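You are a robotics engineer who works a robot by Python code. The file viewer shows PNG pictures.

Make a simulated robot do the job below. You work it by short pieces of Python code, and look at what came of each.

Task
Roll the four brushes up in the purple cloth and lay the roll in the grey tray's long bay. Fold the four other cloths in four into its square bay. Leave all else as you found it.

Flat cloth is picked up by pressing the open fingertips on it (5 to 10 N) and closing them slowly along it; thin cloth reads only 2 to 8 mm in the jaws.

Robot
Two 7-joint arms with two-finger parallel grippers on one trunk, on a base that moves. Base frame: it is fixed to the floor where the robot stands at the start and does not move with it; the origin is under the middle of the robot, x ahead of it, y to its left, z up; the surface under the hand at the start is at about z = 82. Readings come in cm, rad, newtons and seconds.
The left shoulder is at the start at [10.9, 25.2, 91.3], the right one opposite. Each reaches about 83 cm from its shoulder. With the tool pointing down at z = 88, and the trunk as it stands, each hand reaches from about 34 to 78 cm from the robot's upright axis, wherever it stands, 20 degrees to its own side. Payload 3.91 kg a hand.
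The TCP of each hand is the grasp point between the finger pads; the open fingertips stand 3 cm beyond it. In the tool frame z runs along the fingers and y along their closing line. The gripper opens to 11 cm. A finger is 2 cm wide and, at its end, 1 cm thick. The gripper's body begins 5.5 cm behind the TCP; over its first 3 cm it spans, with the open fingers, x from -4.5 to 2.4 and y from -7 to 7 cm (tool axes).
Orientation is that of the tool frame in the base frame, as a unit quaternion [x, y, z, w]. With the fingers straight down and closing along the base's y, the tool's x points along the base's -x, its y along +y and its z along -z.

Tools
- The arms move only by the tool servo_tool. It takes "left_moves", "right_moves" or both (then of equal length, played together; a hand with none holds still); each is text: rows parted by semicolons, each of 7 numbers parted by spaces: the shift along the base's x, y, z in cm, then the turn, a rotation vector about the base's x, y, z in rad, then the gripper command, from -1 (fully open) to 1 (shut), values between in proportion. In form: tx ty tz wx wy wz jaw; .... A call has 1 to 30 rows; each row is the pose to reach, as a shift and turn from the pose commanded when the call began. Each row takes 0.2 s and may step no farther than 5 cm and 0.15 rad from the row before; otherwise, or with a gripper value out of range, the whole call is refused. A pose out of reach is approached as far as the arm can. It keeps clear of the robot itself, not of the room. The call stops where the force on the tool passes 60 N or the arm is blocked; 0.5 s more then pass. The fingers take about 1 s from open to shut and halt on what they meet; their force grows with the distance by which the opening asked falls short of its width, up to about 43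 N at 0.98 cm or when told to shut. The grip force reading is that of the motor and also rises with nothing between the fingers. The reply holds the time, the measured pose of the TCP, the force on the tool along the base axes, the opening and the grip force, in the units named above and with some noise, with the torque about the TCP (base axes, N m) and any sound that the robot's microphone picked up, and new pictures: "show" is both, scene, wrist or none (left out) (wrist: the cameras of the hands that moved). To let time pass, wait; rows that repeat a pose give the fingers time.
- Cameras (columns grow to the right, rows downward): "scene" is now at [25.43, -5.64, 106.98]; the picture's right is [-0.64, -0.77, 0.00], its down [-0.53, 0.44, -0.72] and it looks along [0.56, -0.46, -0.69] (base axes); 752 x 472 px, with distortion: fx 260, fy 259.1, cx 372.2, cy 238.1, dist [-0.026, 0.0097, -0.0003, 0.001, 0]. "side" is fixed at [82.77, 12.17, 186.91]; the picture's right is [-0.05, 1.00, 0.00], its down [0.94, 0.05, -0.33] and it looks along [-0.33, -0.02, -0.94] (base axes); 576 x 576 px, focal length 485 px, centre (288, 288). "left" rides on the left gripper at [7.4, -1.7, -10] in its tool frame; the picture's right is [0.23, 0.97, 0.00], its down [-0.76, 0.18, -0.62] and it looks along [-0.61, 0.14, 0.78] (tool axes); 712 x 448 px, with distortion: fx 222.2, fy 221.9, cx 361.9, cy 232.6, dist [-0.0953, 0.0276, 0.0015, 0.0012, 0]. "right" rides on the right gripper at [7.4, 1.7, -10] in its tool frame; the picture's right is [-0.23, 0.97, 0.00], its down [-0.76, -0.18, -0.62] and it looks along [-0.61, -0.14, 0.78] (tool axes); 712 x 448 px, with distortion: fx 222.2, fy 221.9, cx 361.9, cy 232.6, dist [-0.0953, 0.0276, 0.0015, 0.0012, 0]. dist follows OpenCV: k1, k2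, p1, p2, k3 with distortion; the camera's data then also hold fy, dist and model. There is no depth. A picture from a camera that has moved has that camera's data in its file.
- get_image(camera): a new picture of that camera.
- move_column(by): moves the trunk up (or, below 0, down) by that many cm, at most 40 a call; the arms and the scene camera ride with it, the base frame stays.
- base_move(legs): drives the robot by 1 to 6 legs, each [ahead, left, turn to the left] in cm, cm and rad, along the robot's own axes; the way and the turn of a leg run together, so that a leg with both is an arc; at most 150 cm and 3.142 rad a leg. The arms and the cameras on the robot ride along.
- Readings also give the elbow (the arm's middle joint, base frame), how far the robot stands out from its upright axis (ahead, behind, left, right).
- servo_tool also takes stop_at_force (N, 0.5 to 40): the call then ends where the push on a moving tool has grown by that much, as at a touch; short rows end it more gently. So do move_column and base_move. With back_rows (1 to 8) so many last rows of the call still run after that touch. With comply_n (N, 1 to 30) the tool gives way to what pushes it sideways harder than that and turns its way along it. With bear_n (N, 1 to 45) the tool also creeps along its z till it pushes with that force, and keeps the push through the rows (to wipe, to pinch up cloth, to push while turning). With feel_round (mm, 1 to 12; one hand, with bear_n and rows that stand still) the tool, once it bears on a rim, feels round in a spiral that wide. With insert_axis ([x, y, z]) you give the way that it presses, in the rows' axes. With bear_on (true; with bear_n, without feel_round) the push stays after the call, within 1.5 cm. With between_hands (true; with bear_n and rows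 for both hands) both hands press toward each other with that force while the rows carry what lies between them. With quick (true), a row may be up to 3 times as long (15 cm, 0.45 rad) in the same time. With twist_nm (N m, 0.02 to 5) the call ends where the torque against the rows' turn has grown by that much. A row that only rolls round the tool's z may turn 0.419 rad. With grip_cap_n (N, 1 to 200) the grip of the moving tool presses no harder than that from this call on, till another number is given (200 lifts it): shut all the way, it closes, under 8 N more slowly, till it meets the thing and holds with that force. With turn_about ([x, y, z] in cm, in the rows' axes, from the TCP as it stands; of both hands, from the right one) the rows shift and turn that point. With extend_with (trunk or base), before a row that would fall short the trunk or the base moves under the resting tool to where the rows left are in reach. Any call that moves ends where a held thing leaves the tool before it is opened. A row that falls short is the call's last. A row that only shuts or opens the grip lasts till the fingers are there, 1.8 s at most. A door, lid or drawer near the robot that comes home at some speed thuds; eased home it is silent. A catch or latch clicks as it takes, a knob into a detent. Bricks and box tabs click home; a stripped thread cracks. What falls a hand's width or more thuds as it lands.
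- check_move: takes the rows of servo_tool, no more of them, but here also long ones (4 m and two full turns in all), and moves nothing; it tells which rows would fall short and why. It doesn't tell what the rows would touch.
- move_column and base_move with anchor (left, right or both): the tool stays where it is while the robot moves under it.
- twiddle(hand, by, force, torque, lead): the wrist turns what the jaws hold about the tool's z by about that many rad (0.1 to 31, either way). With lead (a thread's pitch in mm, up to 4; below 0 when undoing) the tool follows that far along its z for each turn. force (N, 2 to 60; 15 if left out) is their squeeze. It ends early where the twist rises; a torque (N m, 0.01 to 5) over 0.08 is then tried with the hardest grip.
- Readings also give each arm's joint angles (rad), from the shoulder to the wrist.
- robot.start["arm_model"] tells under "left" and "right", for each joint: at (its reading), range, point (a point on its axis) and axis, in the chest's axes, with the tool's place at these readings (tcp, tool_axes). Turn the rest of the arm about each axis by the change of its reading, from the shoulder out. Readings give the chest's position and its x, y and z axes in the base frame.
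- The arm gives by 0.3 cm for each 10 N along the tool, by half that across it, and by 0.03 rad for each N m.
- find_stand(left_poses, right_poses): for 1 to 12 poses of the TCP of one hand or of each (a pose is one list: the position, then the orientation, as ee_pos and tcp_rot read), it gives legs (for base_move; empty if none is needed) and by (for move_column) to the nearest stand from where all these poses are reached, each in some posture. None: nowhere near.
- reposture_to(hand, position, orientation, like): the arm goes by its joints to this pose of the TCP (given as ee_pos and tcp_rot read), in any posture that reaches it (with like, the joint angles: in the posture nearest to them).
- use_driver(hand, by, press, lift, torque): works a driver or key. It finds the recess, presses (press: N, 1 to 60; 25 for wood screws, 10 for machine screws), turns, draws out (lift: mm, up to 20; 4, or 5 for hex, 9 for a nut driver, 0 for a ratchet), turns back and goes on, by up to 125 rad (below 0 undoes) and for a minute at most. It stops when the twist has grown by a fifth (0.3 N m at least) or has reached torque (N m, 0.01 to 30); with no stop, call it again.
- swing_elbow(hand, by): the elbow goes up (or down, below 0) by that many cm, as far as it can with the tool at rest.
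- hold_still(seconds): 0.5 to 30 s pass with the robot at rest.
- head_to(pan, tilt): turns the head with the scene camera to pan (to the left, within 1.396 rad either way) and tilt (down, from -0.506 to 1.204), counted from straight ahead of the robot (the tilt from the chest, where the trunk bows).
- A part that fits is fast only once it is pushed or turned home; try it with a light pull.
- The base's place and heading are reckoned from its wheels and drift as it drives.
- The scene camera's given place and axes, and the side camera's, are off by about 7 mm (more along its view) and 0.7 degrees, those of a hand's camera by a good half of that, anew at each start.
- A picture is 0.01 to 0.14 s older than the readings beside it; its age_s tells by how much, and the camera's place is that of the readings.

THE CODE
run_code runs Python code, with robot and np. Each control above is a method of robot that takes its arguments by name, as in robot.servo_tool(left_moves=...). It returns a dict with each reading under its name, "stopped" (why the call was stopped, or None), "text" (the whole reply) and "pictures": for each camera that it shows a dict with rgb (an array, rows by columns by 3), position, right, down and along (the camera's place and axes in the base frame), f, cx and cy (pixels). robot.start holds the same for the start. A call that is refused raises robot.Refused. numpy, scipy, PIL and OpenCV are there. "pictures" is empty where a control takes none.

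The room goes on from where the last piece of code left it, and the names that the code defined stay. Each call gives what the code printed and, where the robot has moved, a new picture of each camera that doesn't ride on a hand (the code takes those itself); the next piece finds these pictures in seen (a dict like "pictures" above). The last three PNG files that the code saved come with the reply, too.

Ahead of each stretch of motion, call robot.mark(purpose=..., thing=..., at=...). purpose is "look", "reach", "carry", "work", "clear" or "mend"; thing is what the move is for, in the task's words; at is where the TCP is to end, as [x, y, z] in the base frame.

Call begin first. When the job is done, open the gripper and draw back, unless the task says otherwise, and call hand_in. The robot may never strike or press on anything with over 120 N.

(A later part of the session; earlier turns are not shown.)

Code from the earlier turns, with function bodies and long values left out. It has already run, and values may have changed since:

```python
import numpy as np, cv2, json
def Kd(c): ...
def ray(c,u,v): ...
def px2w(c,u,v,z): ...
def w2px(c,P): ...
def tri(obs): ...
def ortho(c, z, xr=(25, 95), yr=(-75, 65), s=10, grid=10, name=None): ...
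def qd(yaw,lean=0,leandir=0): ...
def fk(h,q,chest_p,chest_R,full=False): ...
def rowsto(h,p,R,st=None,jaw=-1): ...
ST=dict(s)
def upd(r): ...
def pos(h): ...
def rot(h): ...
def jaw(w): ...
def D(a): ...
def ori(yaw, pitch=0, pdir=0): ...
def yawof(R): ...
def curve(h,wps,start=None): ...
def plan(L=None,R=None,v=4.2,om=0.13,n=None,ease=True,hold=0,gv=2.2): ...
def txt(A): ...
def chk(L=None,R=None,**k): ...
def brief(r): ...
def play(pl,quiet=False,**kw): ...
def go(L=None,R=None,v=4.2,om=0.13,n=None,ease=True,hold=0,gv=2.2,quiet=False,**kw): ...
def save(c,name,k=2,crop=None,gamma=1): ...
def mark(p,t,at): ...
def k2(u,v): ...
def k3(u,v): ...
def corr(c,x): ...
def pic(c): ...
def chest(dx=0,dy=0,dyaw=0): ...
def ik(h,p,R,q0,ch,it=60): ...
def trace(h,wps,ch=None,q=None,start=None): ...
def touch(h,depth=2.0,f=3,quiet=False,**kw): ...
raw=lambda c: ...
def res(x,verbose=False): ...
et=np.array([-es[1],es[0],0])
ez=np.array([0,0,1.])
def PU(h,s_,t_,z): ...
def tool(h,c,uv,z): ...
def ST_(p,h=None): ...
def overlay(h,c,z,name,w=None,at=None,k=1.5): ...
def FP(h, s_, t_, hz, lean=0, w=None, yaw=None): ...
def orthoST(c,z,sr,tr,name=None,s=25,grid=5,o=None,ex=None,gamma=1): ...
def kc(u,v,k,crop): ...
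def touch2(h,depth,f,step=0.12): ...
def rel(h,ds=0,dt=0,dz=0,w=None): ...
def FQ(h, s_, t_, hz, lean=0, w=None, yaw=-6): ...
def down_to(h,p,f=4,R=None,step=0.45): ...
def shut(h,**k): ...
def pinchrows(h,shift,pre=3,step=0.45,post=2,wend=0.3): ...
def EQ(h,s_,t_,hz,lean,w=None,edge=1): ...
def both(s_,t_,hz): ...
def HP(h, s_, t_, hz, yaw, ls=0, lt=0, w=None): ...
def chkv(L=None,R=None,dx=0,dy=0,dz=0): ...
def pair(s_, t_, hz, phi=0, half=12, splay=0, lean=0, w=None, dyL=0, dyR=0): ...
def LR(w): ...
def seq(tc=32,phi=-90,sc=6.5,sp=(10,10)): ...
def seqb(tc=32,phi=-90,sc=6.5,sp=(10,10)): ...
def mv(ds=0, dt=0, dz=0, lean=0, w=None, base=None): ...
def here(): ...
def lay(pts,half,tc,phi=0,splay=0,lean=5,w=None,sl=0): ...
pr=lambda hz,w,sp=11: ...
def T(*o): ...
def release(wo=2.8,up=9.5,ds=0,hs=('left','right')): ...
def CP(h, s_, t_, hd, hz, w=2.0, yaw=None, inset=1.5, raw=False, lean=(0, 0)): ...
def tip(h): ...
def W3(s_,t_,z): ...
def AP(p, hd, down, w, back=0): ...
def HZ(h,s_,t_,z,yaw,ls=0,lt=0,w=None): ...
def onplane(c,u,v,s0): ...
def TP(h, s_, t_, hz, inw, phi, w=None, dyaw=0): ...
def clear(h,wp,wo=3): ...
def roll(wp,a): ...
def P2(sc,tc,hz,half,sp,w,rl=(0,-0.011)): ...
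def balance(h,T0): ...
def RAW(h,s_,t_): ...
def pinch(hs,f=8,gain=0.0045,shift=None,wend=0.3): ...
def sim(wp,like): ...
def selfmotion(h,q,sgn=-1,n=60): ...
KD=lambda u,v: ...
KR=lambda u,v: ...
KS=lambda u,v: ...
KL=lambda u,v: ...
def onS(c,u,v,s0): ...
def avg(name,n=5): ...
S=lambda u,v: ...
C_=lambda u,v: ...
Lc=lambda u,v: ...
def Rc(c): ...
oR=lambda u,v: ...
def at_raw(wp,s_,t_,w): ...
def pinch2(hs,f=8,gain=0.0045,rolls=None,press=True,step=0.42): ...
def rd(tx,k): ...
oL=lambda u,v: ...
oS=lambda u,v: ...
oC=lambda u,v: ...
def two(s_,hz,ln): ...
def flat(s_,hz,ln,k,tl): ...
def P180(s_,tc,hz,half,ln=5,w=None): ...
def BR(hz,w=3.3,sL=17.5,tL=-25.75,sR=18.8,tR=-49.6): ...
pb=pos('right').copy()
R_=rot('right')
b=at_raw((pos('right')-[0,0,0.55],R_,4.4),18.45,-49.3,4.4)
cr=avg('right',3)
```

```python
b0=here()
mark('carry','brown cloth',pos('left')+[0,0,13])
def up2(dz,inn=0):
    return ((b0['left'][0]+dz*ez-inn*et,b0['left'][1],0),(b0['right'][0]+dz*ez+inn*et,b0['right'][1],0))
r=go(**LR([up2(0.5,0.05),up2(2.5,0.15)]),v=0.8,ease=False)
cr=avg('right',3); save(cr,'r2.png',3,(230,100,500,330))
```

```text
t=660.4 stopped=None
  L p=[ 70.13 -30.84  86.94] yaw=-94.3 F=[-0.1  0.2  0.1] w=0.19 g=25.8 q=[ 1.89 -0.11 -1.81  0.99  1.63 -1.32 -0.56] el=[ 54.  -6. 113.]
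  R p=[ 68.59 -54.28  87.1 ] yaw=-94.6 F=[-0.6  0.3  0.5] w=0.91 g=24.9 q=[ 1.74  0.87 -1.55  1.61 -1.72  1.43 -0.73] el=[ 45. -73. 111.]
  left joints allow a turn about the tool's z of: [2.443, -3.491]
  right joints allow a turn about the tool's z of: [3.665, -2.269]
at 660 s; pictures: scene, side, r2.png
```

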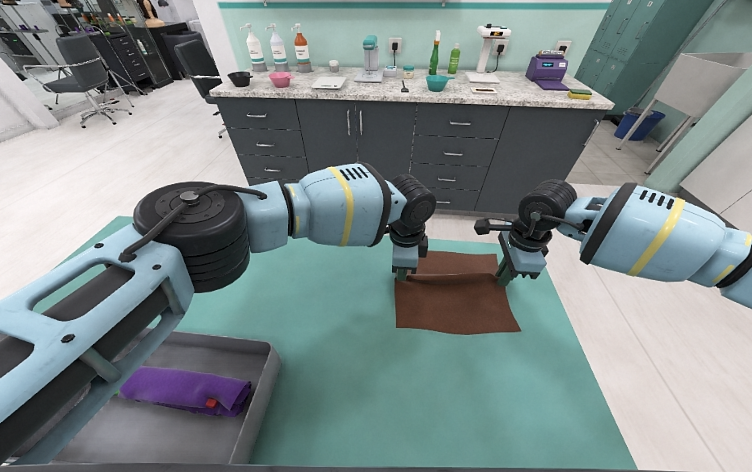

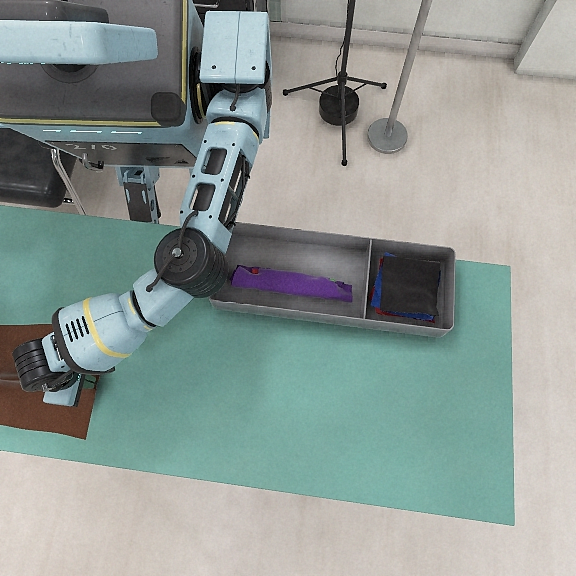

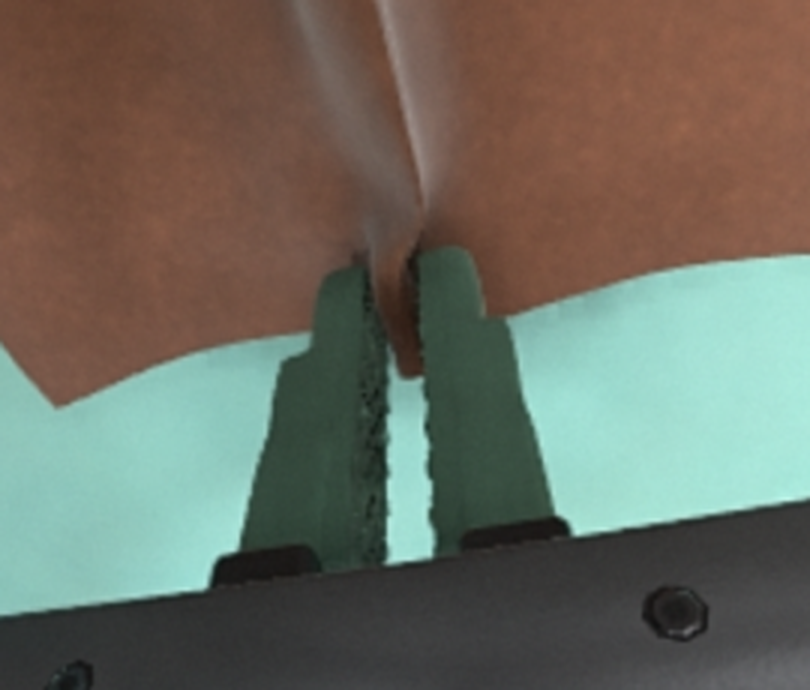

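```python
ws=[pair(17.9,-37.4,7,2.0,11.3,0,0,0),pair(17.0,-36.5,14,1.0,11.33,0,2,0)]
for a,b in ws: print(ST_(a[0]+a[1].apply([0,0,3])).round(2),ST_(b[0]+b[1].apply([0,0,3])).round(2))
print(ST_(tip('left')),ST_(tip('right')))
r=chk(**LR(ws))
if 'every row' in r['text']:
    mark('carry','brown cloth',ws[-1][0][0]); go(**LR(ws),v=2.6)
    cr=avg('right',3); save(cr,'r.png',2); cl=avg('left',3); save(cl,'l.png',2)
```

```text
[ 17.41 -25.31  88.65] [ 17.94 -48.94  88.8 ]
[ 16.7  -24.37  95.65] [ 16.85 -48.08  95.8 ]
[ 17.6  -25.66  83.94] [ 18.46 -49.1   84.1 ]
5 rows: every row is in reach
t=662.0 stopped=None
  L p=[ 69.24 -29.47  98.58] yaw=-94.7 F=[ 0.2  0.  -0.1] w=0.19 g=26.0 q=[ 2.09 -0.01 -1.72  1.2   1.7  -1.46 -0.47] el=[ 54.  -2. 120.]
  R p=[ 66.89 -53.09  98.8 ] yaw=-94.8 F=[-0.4  0.3  0.4] w=0.91 g=24.0 q=[ 1.9   0.93 -1.44  1.79 -1.63  1.63 -0.62] el=[ 44. -75. 116.]
  left joints allow a turn about the tool's z of: [2.443, -3.491]
  right joints allow a turn about the tool's z of: [3.491, -2.269]
at 663 s; pictures: scene, side, r.png, l.png
```

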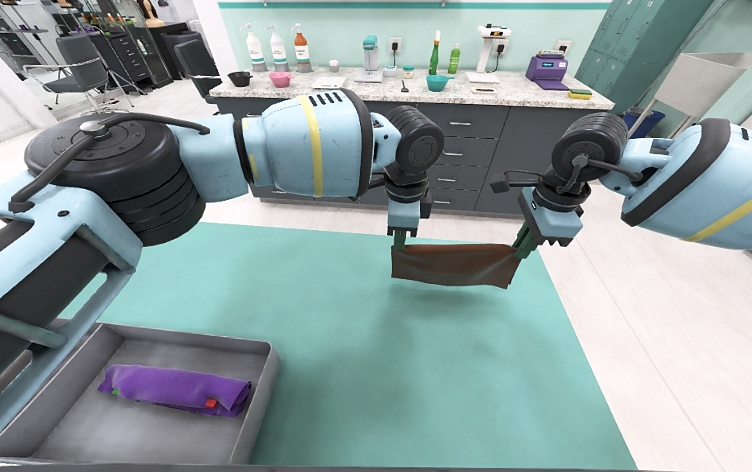

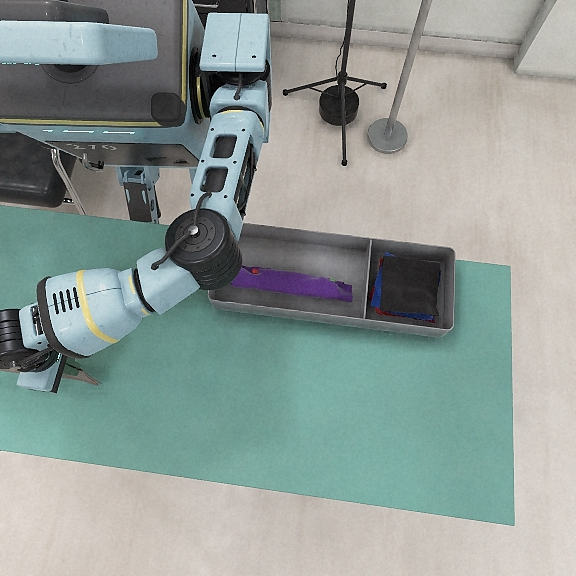

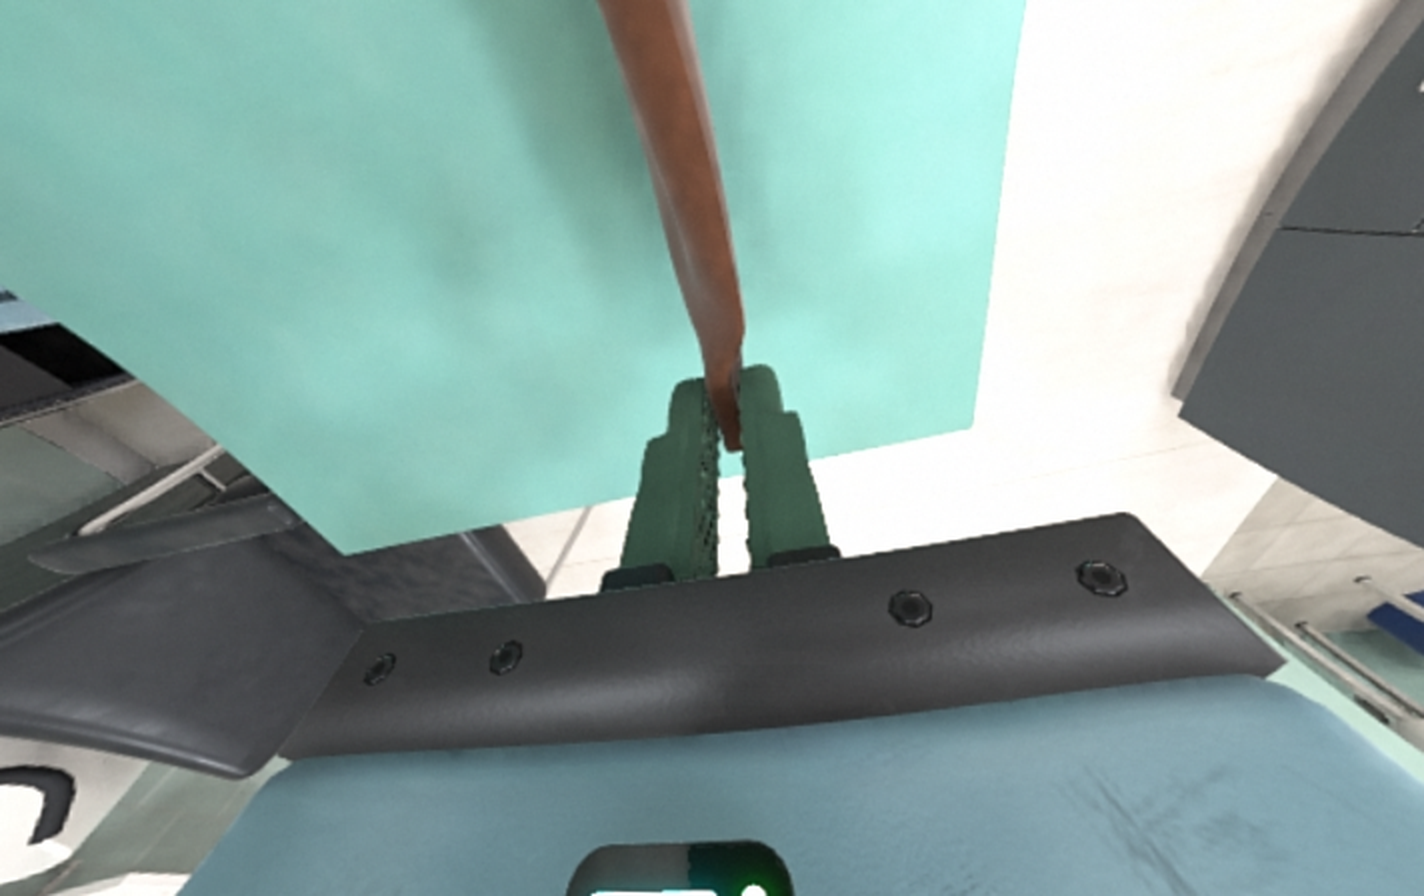

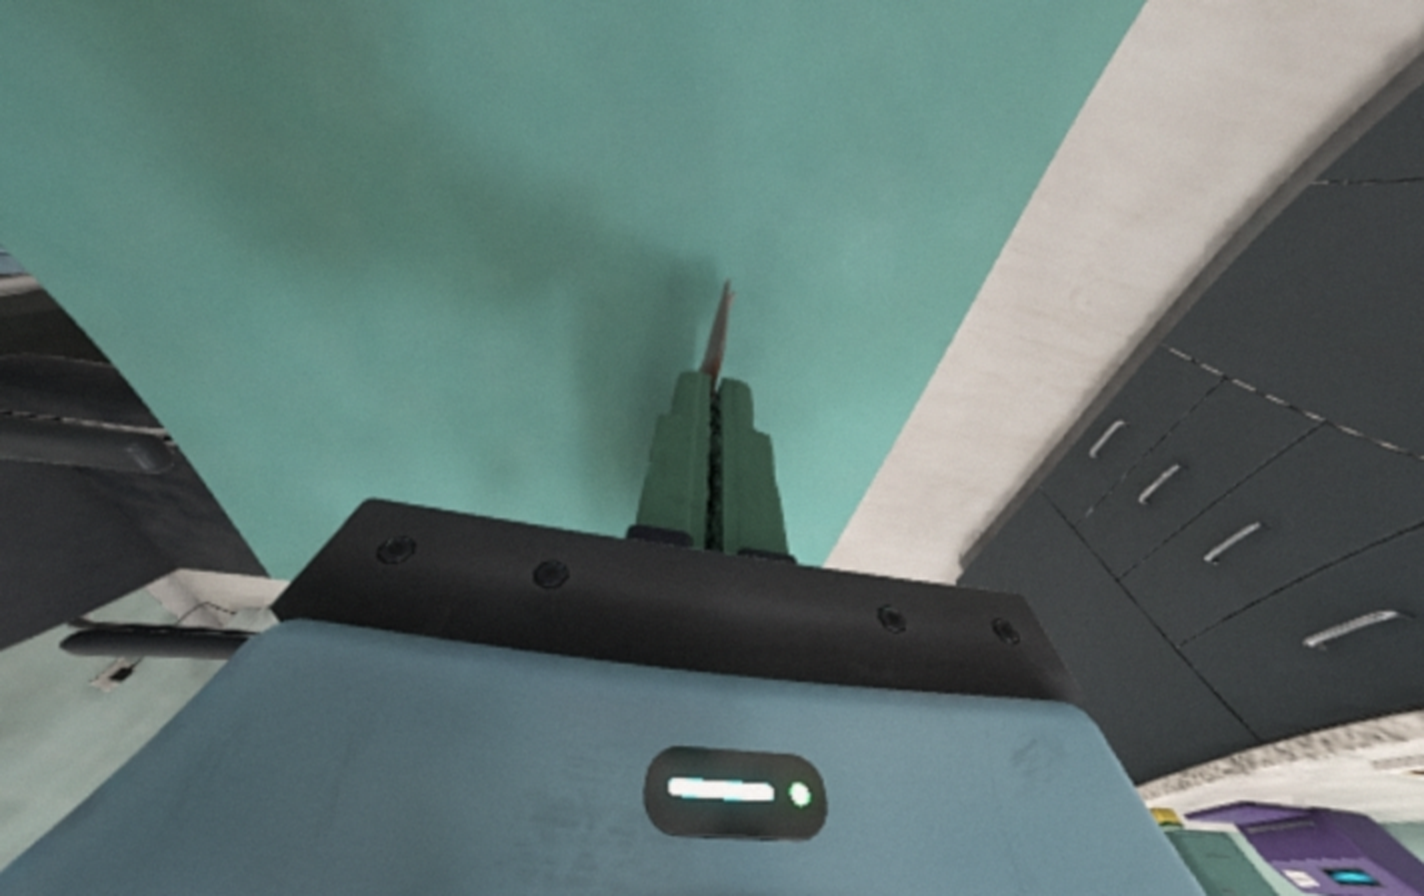

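```python
LAY=[(16.8,13.6),(16.8,11.9),(14,9.9),(9.6,6.0),(6.2,3.0),(4.3,1.0)]
wl=[pair(17.2,25,14,0.3,11.33,0,4)]+lay(LAY,11.35,38.1)
r=chkv([a for a,b in wl],[b for a,b in wl],-3.5,49.3,0)
if 'every row' in r['text']:
    mark('carry','brown cloth',wl[-1][0][0])
    r=upd(robot.base_move(legs=[[-3.3,48.8,0]])); print(r['stopped'],ST['robot x, y, heading'],ST['left_grip_width'],ST['right_grip_width'])
    print(ST_(tip('left'),'left'),ST_(tip('right'),'right'))
    chk(**LR(wl))
```

```text
(-3.5, 49.3, 0) every row is in reach
None [12.59, 25.18, -0.003] 0.19 0.91
[ 8.29 24.28 95.55] [ 8.4   1.61 95.75]
13 rows: every row is in reach
at 668 s; pictures: scene, side
```

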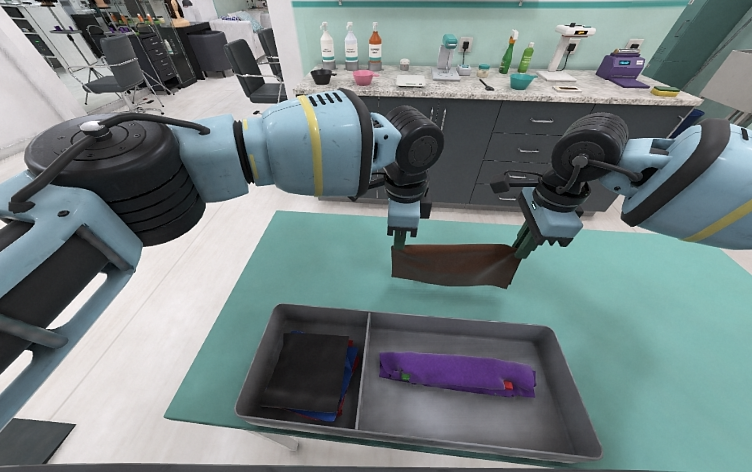

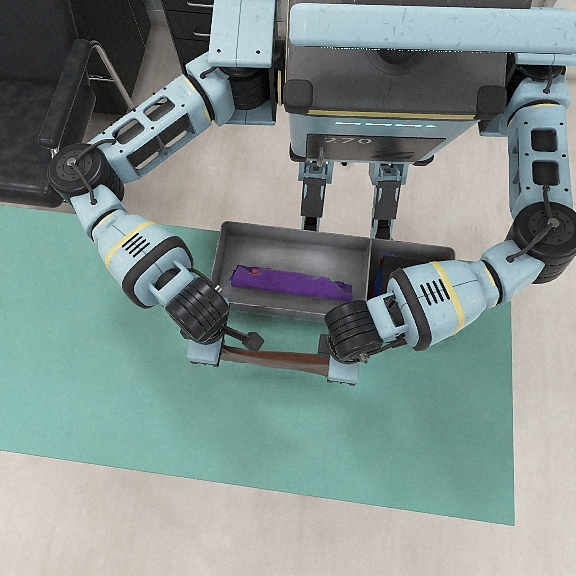

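```python
c=avg('scene',4); orthoST(c,88.6,(-26,2),(-8,52),'o.png',s=18)
c=avg('side',4); orthoST(c,88.6,(-26,2),(-8,52),'o2.png',s=18)
wa=[pair(14.2,26,14,0.3,11.33,0,4)]+lay([(16.8,13.3)],11.35,38.1)
mark('carry','brown cloth',wa[-1][0][0]); go(**LR(wa),v=3.6,quiet=True)
wb=lay(LAY[1:],11.35,38.1)
mark('work','brown cloth',wb[-1][0][0]); go(**LR(wb),v=2)
c=avg('side',4); orthoST(c,82,(-4,24),(20,56),'s.png',s=26,grid=2)
```

```text
t=674.0 stopped=None
  L p=[64.46 46.12 85.64] yaw=-96.1 F=[0.  0.  0.5] w=0.19 g=25.7 q=[ 1.92  0.69 -1.86  1.71  1.41 -1.2  -0.61] el=[ 46.  70. 114.]
  R p=[61.7  22.45 85.87] yaw=-96.0 F=[-0.2  0.2  0.6] w=0.91 g=24.2 q=[ 1.72  0.29 -1.6   1.6  -1.91  1.47 -0.13] el=[ 50.  -6. 108.]
  left joints allow a turn about the tool's z of: [2.269, -3.665]
  right joints allow a turn about the tool's z of: [3.491, -2.793]
at 674 s; pictures: scene, side, o.png, o2.png, s.png
```

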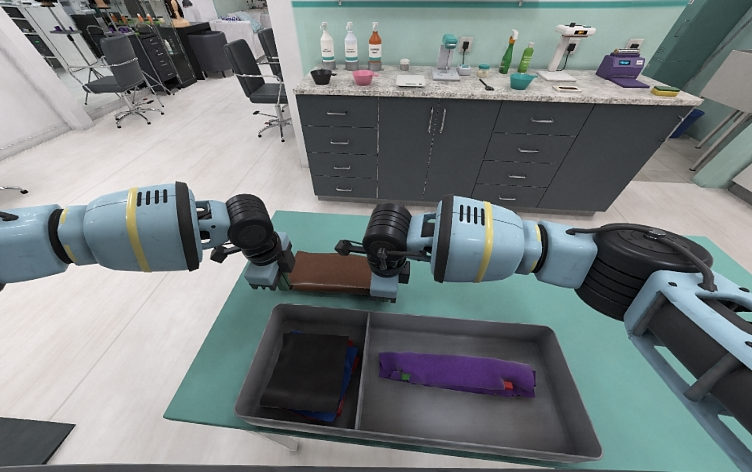

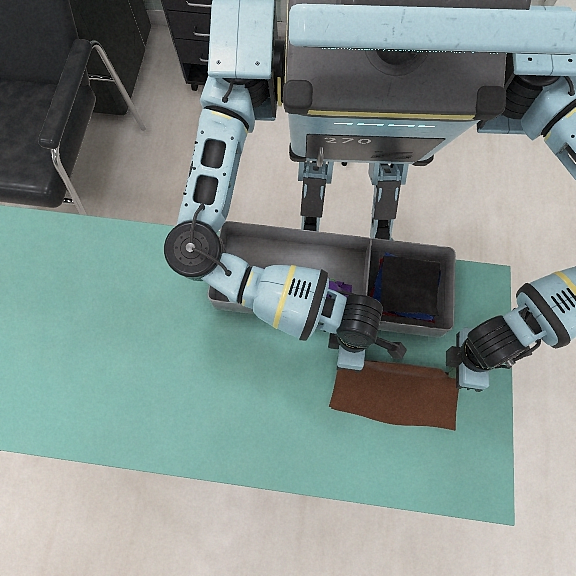

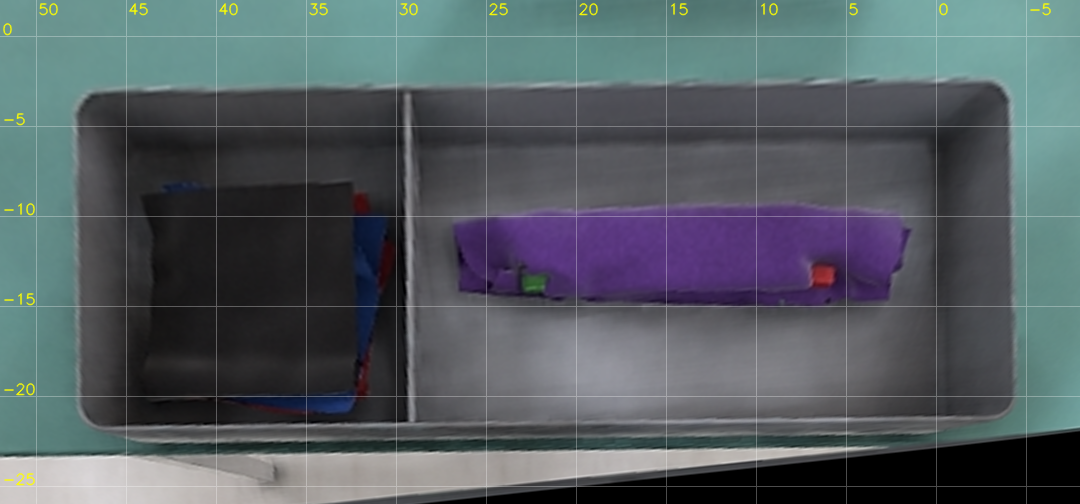

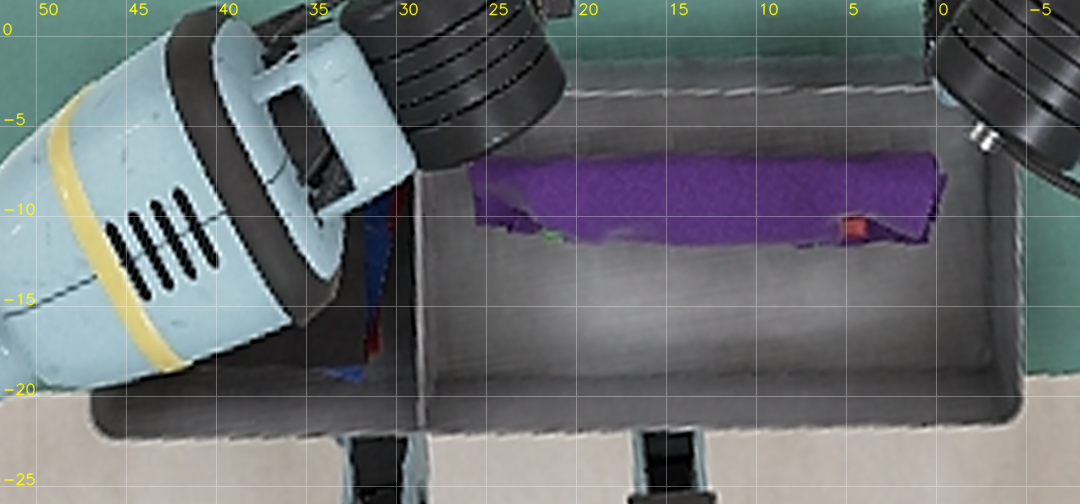

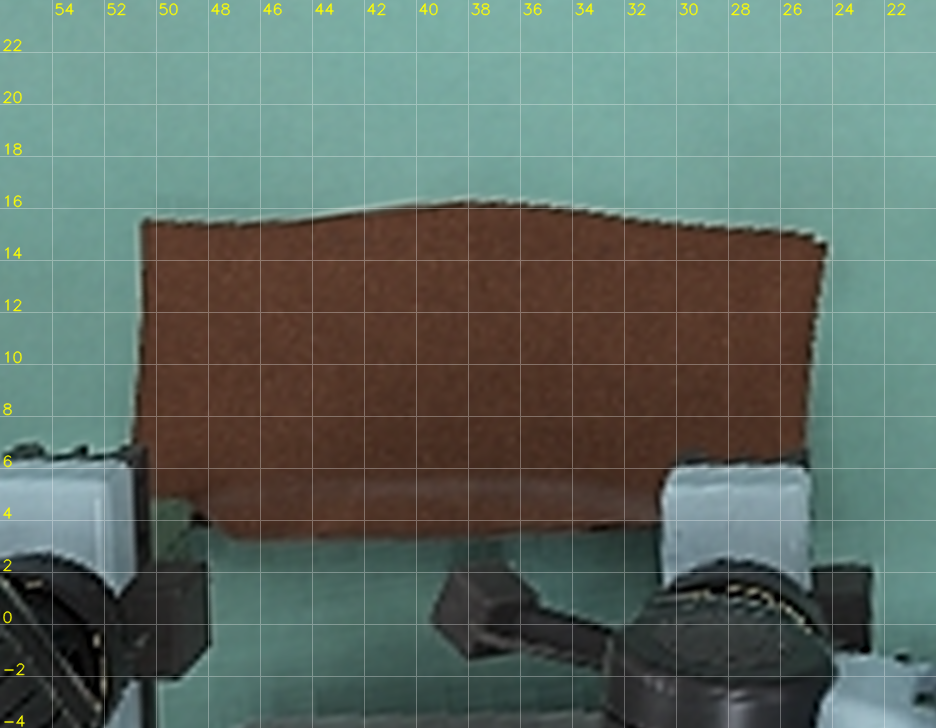

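```python
b0=here()
def ww(p,wl_,wr_): return ((p[0][0],p[0][1],wl_),(p[1][0],p[1][1],wr_))
w=[ww(mv(0,0,0,0,1.4,b0),1.4,2.0),ww(mv(-0.4,0,0.1,0,1.4,b0),1.4,2.0),ww(mv(-2,0,0.6,0,1.4,b0),1.4,2.0),mv(-1.6,0,3.2,0,2.2,b0)]
w3=[pair(6.5,38.2,7,-14,10.6,(3,3),3,3.6),pair(8.6,38.3,7,-50,8.0,(9,9),0,5.5),P2(8.8,38.0,2.6,4.05,(12,12),6.0)]
print([(clear('left',a,2),clear('right',b,2)) for a,b in w],[(clear('left',a,6),clear('right',b,6)) for a,b in w3])
r=chk(**LR(w+w3))
if 'every row' in r['text']:
    mark('clear','brown cloth',w[-1][0][0]); go(**LR(w),v=1.3,ease=False)
    c=avg('side',3); orthoST(c,82,(-4,24),(20,56),'s.png',s=26,grid=2)
    cr=avg('right',2); save(cr,'r.png',2); cl=avg('left',2); save(cl,'l.png',2)
```

```text
[(np.float64(1.94), np.float64(2.12)), (np.float64(2.04), np.float64(2.22)), (np.float64(2.05), np.float64(1.89)), (np.float64(2.63), np.float64(2.52))] [(np.float64(7.43), np.float64(2.99)), (np.float64(14.3), np.float64(2.78)), (np.float64(13.91), np.float64(3.44))]
16 rows: every row is in reach
t=675.7 stopped=None
  L p=[62.86 46.24 88.78] yaw=-95.9 F=[-0.1  0.1 -0.1] w=2.20 g=0.0 q=[ 1.98  0.74 -1.86  1.81  1.44 -1.24 -0.57] el=[ 45.  71. 116.]
  R p=[60.05 22.67 89.06] yaw=-95.9 F=[-0.4  0.1  0.4] w=2.32 g=0.1 q=[ 1.77  0.31 -1.59  1.7  -1.87  1.51 -0.07] el=[ 50.  -7. 110.]
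  left joints allow a turn about the tool's z of: [2.443, -3.491]
  right joints allow a turn about the tool's z of: [3.316, -2.967]
at 676 s; pictures: scene, side, s.png, r.png, l.png
```

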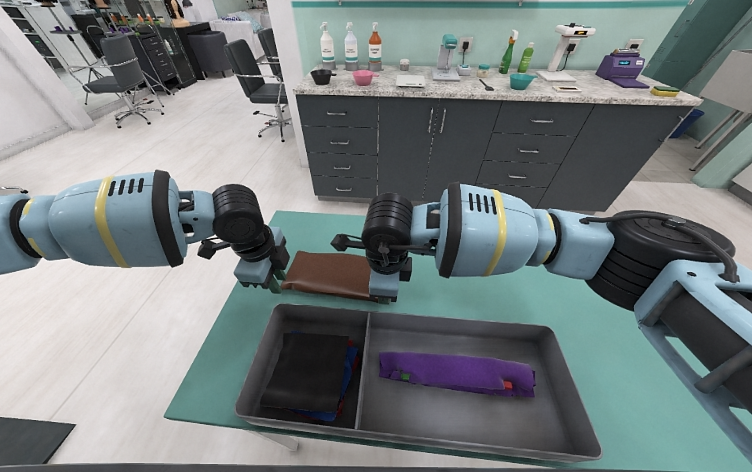

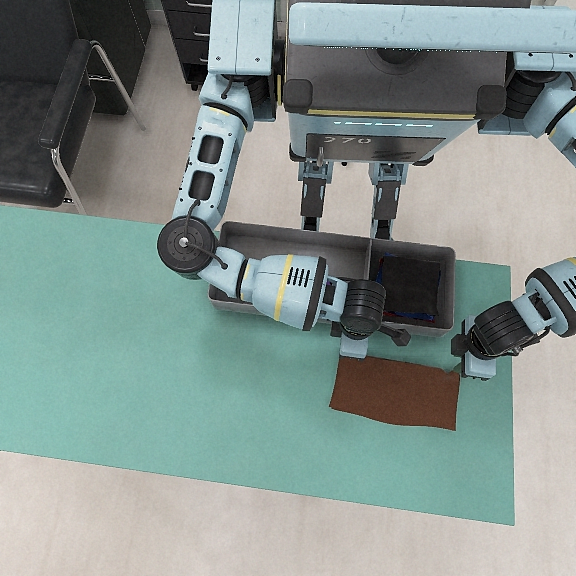

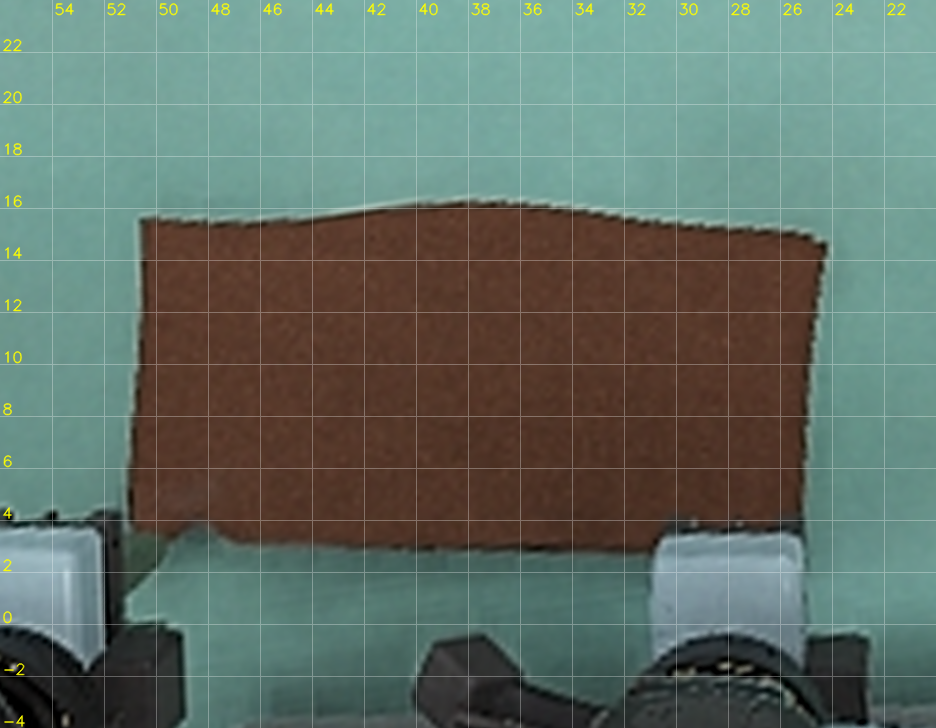

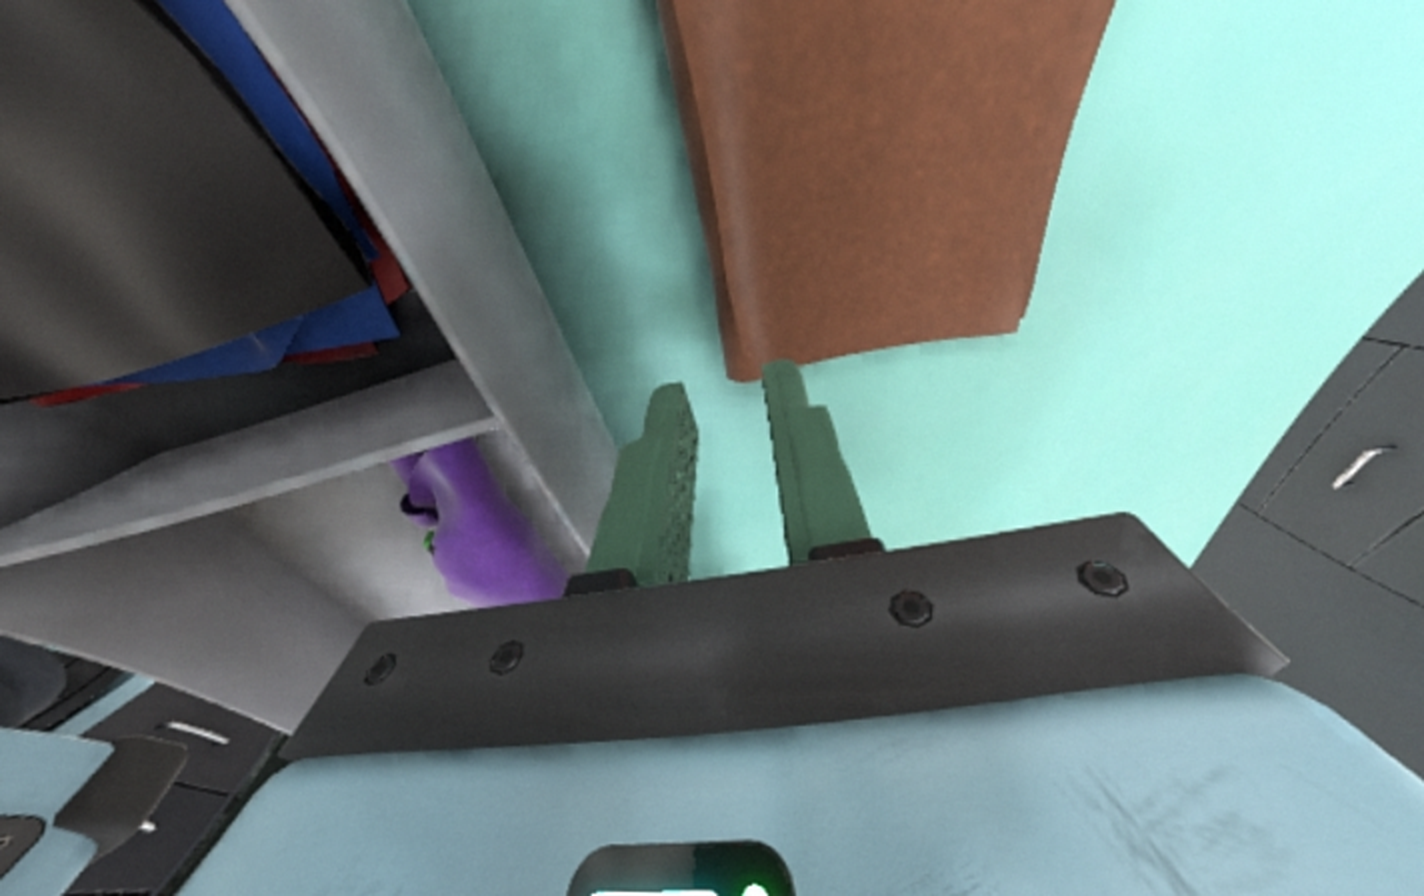

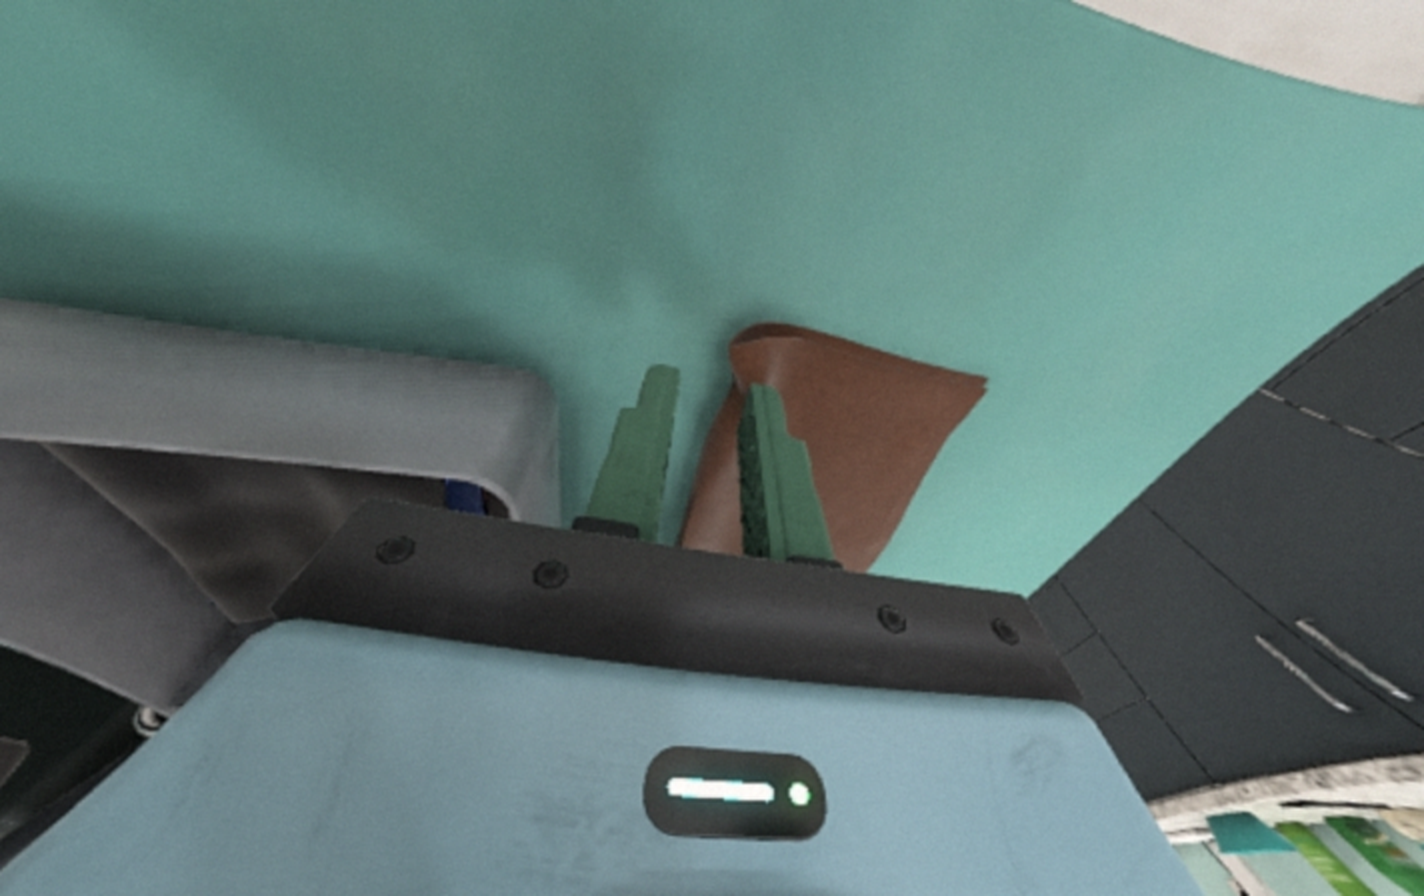

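```python
def P3(sc,tc,hz,half,sp,w,phi=-93,rl=(0,-0.011)):
    a,b=pair(sc,tc,hz,phi,half,sp,0,w); return roll(a,rl[0]),roll(b,rl[1])
w3=[pair(6.5,38.2,7,-14,10.6,(3,3),3,3.6),pair(8.9,38.1,7,-52,8.0,(9,9),0,5.5),P3(9.2,38.0,2.8,4.05,(12,12),6.0)]
print([(clear('left',a,6),clear('right',b,6)) for a,b in w3])
r=chk(**LR(w3))
if 'every row' in r['text']:
    mark('reach','brown cloth',w3[-1][0][0]); go(**LR(w3),v=3.6,om=0.125)
    cl=avg('left',4); cr=avg('right',4)
    orthoST(cl,82,(-1,21),(20,56),'l.png',s=28,grid=2); orthoST(cr,82,(-1,21),(20,56),'r.png',s=28,grid=2)
    c=avg('side',3); orthoST(c,82,(-1,21),(20,56),'s.png',s=28,grid=2)
    print(ST_(tip('left')),ST_(tip('right')))
```

```text
[(np.float64(7.43), np.float64(2.99)), (np.float64(14.88), np.float64(2.88)), (np.float64(14.23), np.float64(3.79))]
15 rows: every row is in reach
t=679.3 stopped=None
  L p=[72.99 33.42 87.42] yaw=170.8 F=[0.3 0.4 0.5] w=5.81 g=0.0 q=[ 1.91  0.01 -1.93  0.67  1.9  -1.48 -2.67] el=[ 51.  48. 114.]
  R p=[63.49 33.89 87.58] yaw=171.1 F=[-0.6 -0.3  0.7] w=5.81 g=0.0 q=[ 1.66 -0.06 -1.49  1.28 -2.11  1.58  1.49] el=[ 50.   6. 107.]
  left joints allow a turn about the tool's z of: [0.175, -5.76]
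  right joints allow a turn about the tool's z of: [1.92, -4.538]
[13.12 38.61 84.48] [ 4.86 37.96 84.65]
at 679 s; pictures: scene, side, l.png, r.png, s.png
```

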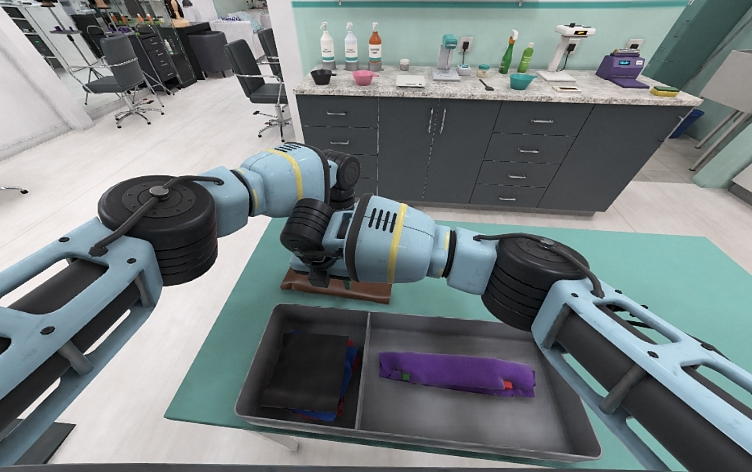

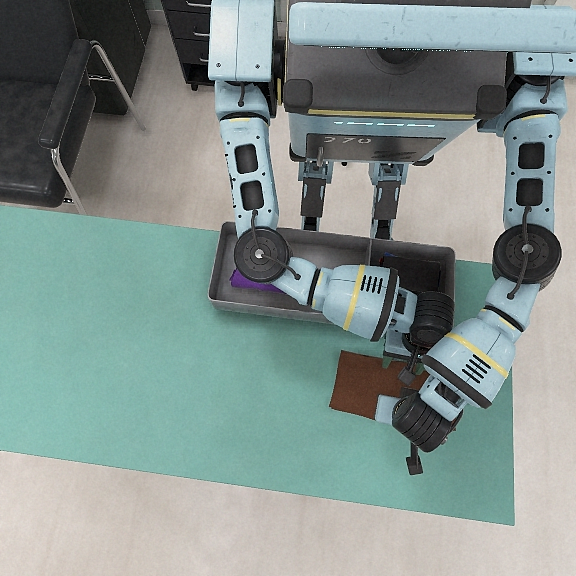

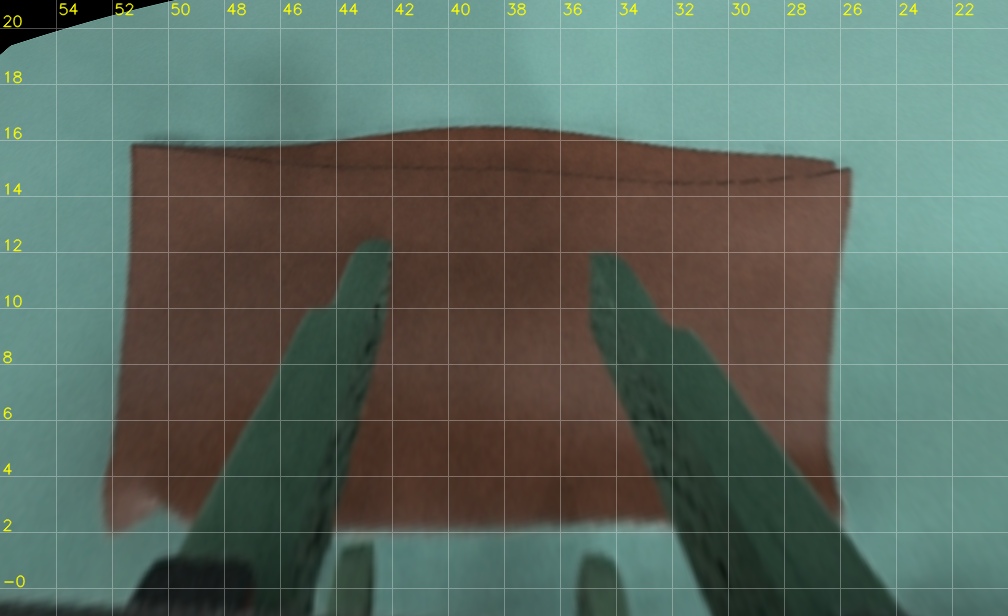

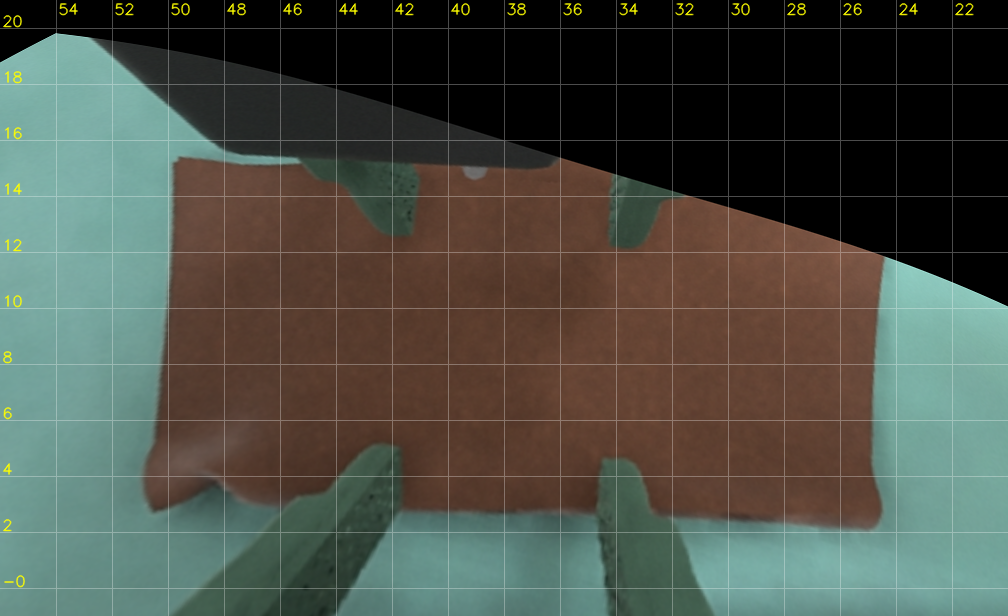

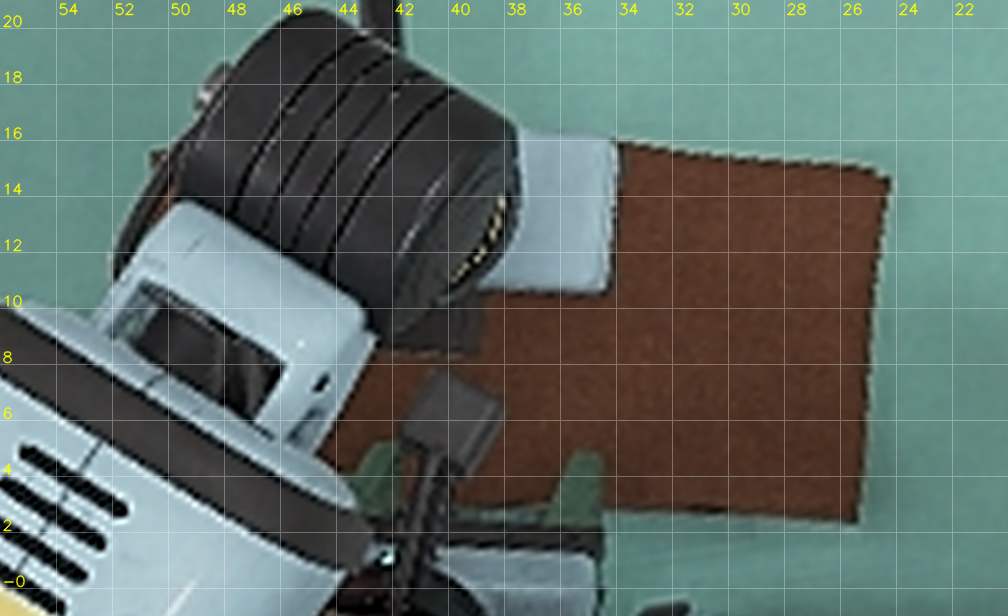

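```python
a,b=P3(8.8,38.0,0.6,4.05,(12,12),6.0,phi=-93,rl=(-0.005,-0.019))
a=at_raw(a,12.8,38.5,6); b=at_raw(b,4.85,37.5,6)
print(clear('right',b,6)); r=chk([a],[b])
if 'every row' in r['text']:
    mark('reach','brown cloth',a[0]); go([a],[b],v=1.6,quiet=True)
    mark('work','brown cloth',a[0]); r=pinch2(['left','right'],f=8.5,step=0.5)
    cl=avg('left',3); cr=avg('right',3)
    orthoST(cl,82,(-1,21),(20,56),'l.png',s=28,grid=2); orthoST(cr,82,(-1,21),(20,56),'r.png',s=28,grid=2); save(cl,'l2.png',3,(220,80,520,300))
    print(ST_(tip('left')),ST_(tip('right')))
```

```text
2.11
1 rows: every row is in reach
left F [1.7, -0.4, 8.7] load centre -2.69 roll -0.0087
right F [-1.3, -0.8, 6.1] load centre -1.41 roll -0.0045
t=695.2 stopped=None
  L p=[72.54 33.24 85.  ] yaw=171.2 F=[-1.  -0.8 10. ] w=0.34 g=26.7 q=[ 1.85 -0.   -1.9   0.65  1.86 -1.46 -2.67] el=[ 51.  48. 112.]
  R p=[63.53 33.33 84.97] yaw=170.9 F=[ 1.2 -0.8  8.6] w=0.53 g=22.4 q=[ 1.62 -0.05 -1.51  1.27 -2.14  1.52  1.48] el=[ 49.   5. 106.]
  left_mean force: [0.92, 0.21, 8.48]
  right_mean force: [-1.13, -0.81, 8.5]
  left joints allow a turn about the tool's z of: [0.175, -5.76]
  right joints allow a turn about the tool's z of: [1.92, -4.538]
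[12.69 38.37 82.06] [ 4.96 37.43 82.04]
at 695 s; pictures: scene, side, l.png, r.png, l2.png
```

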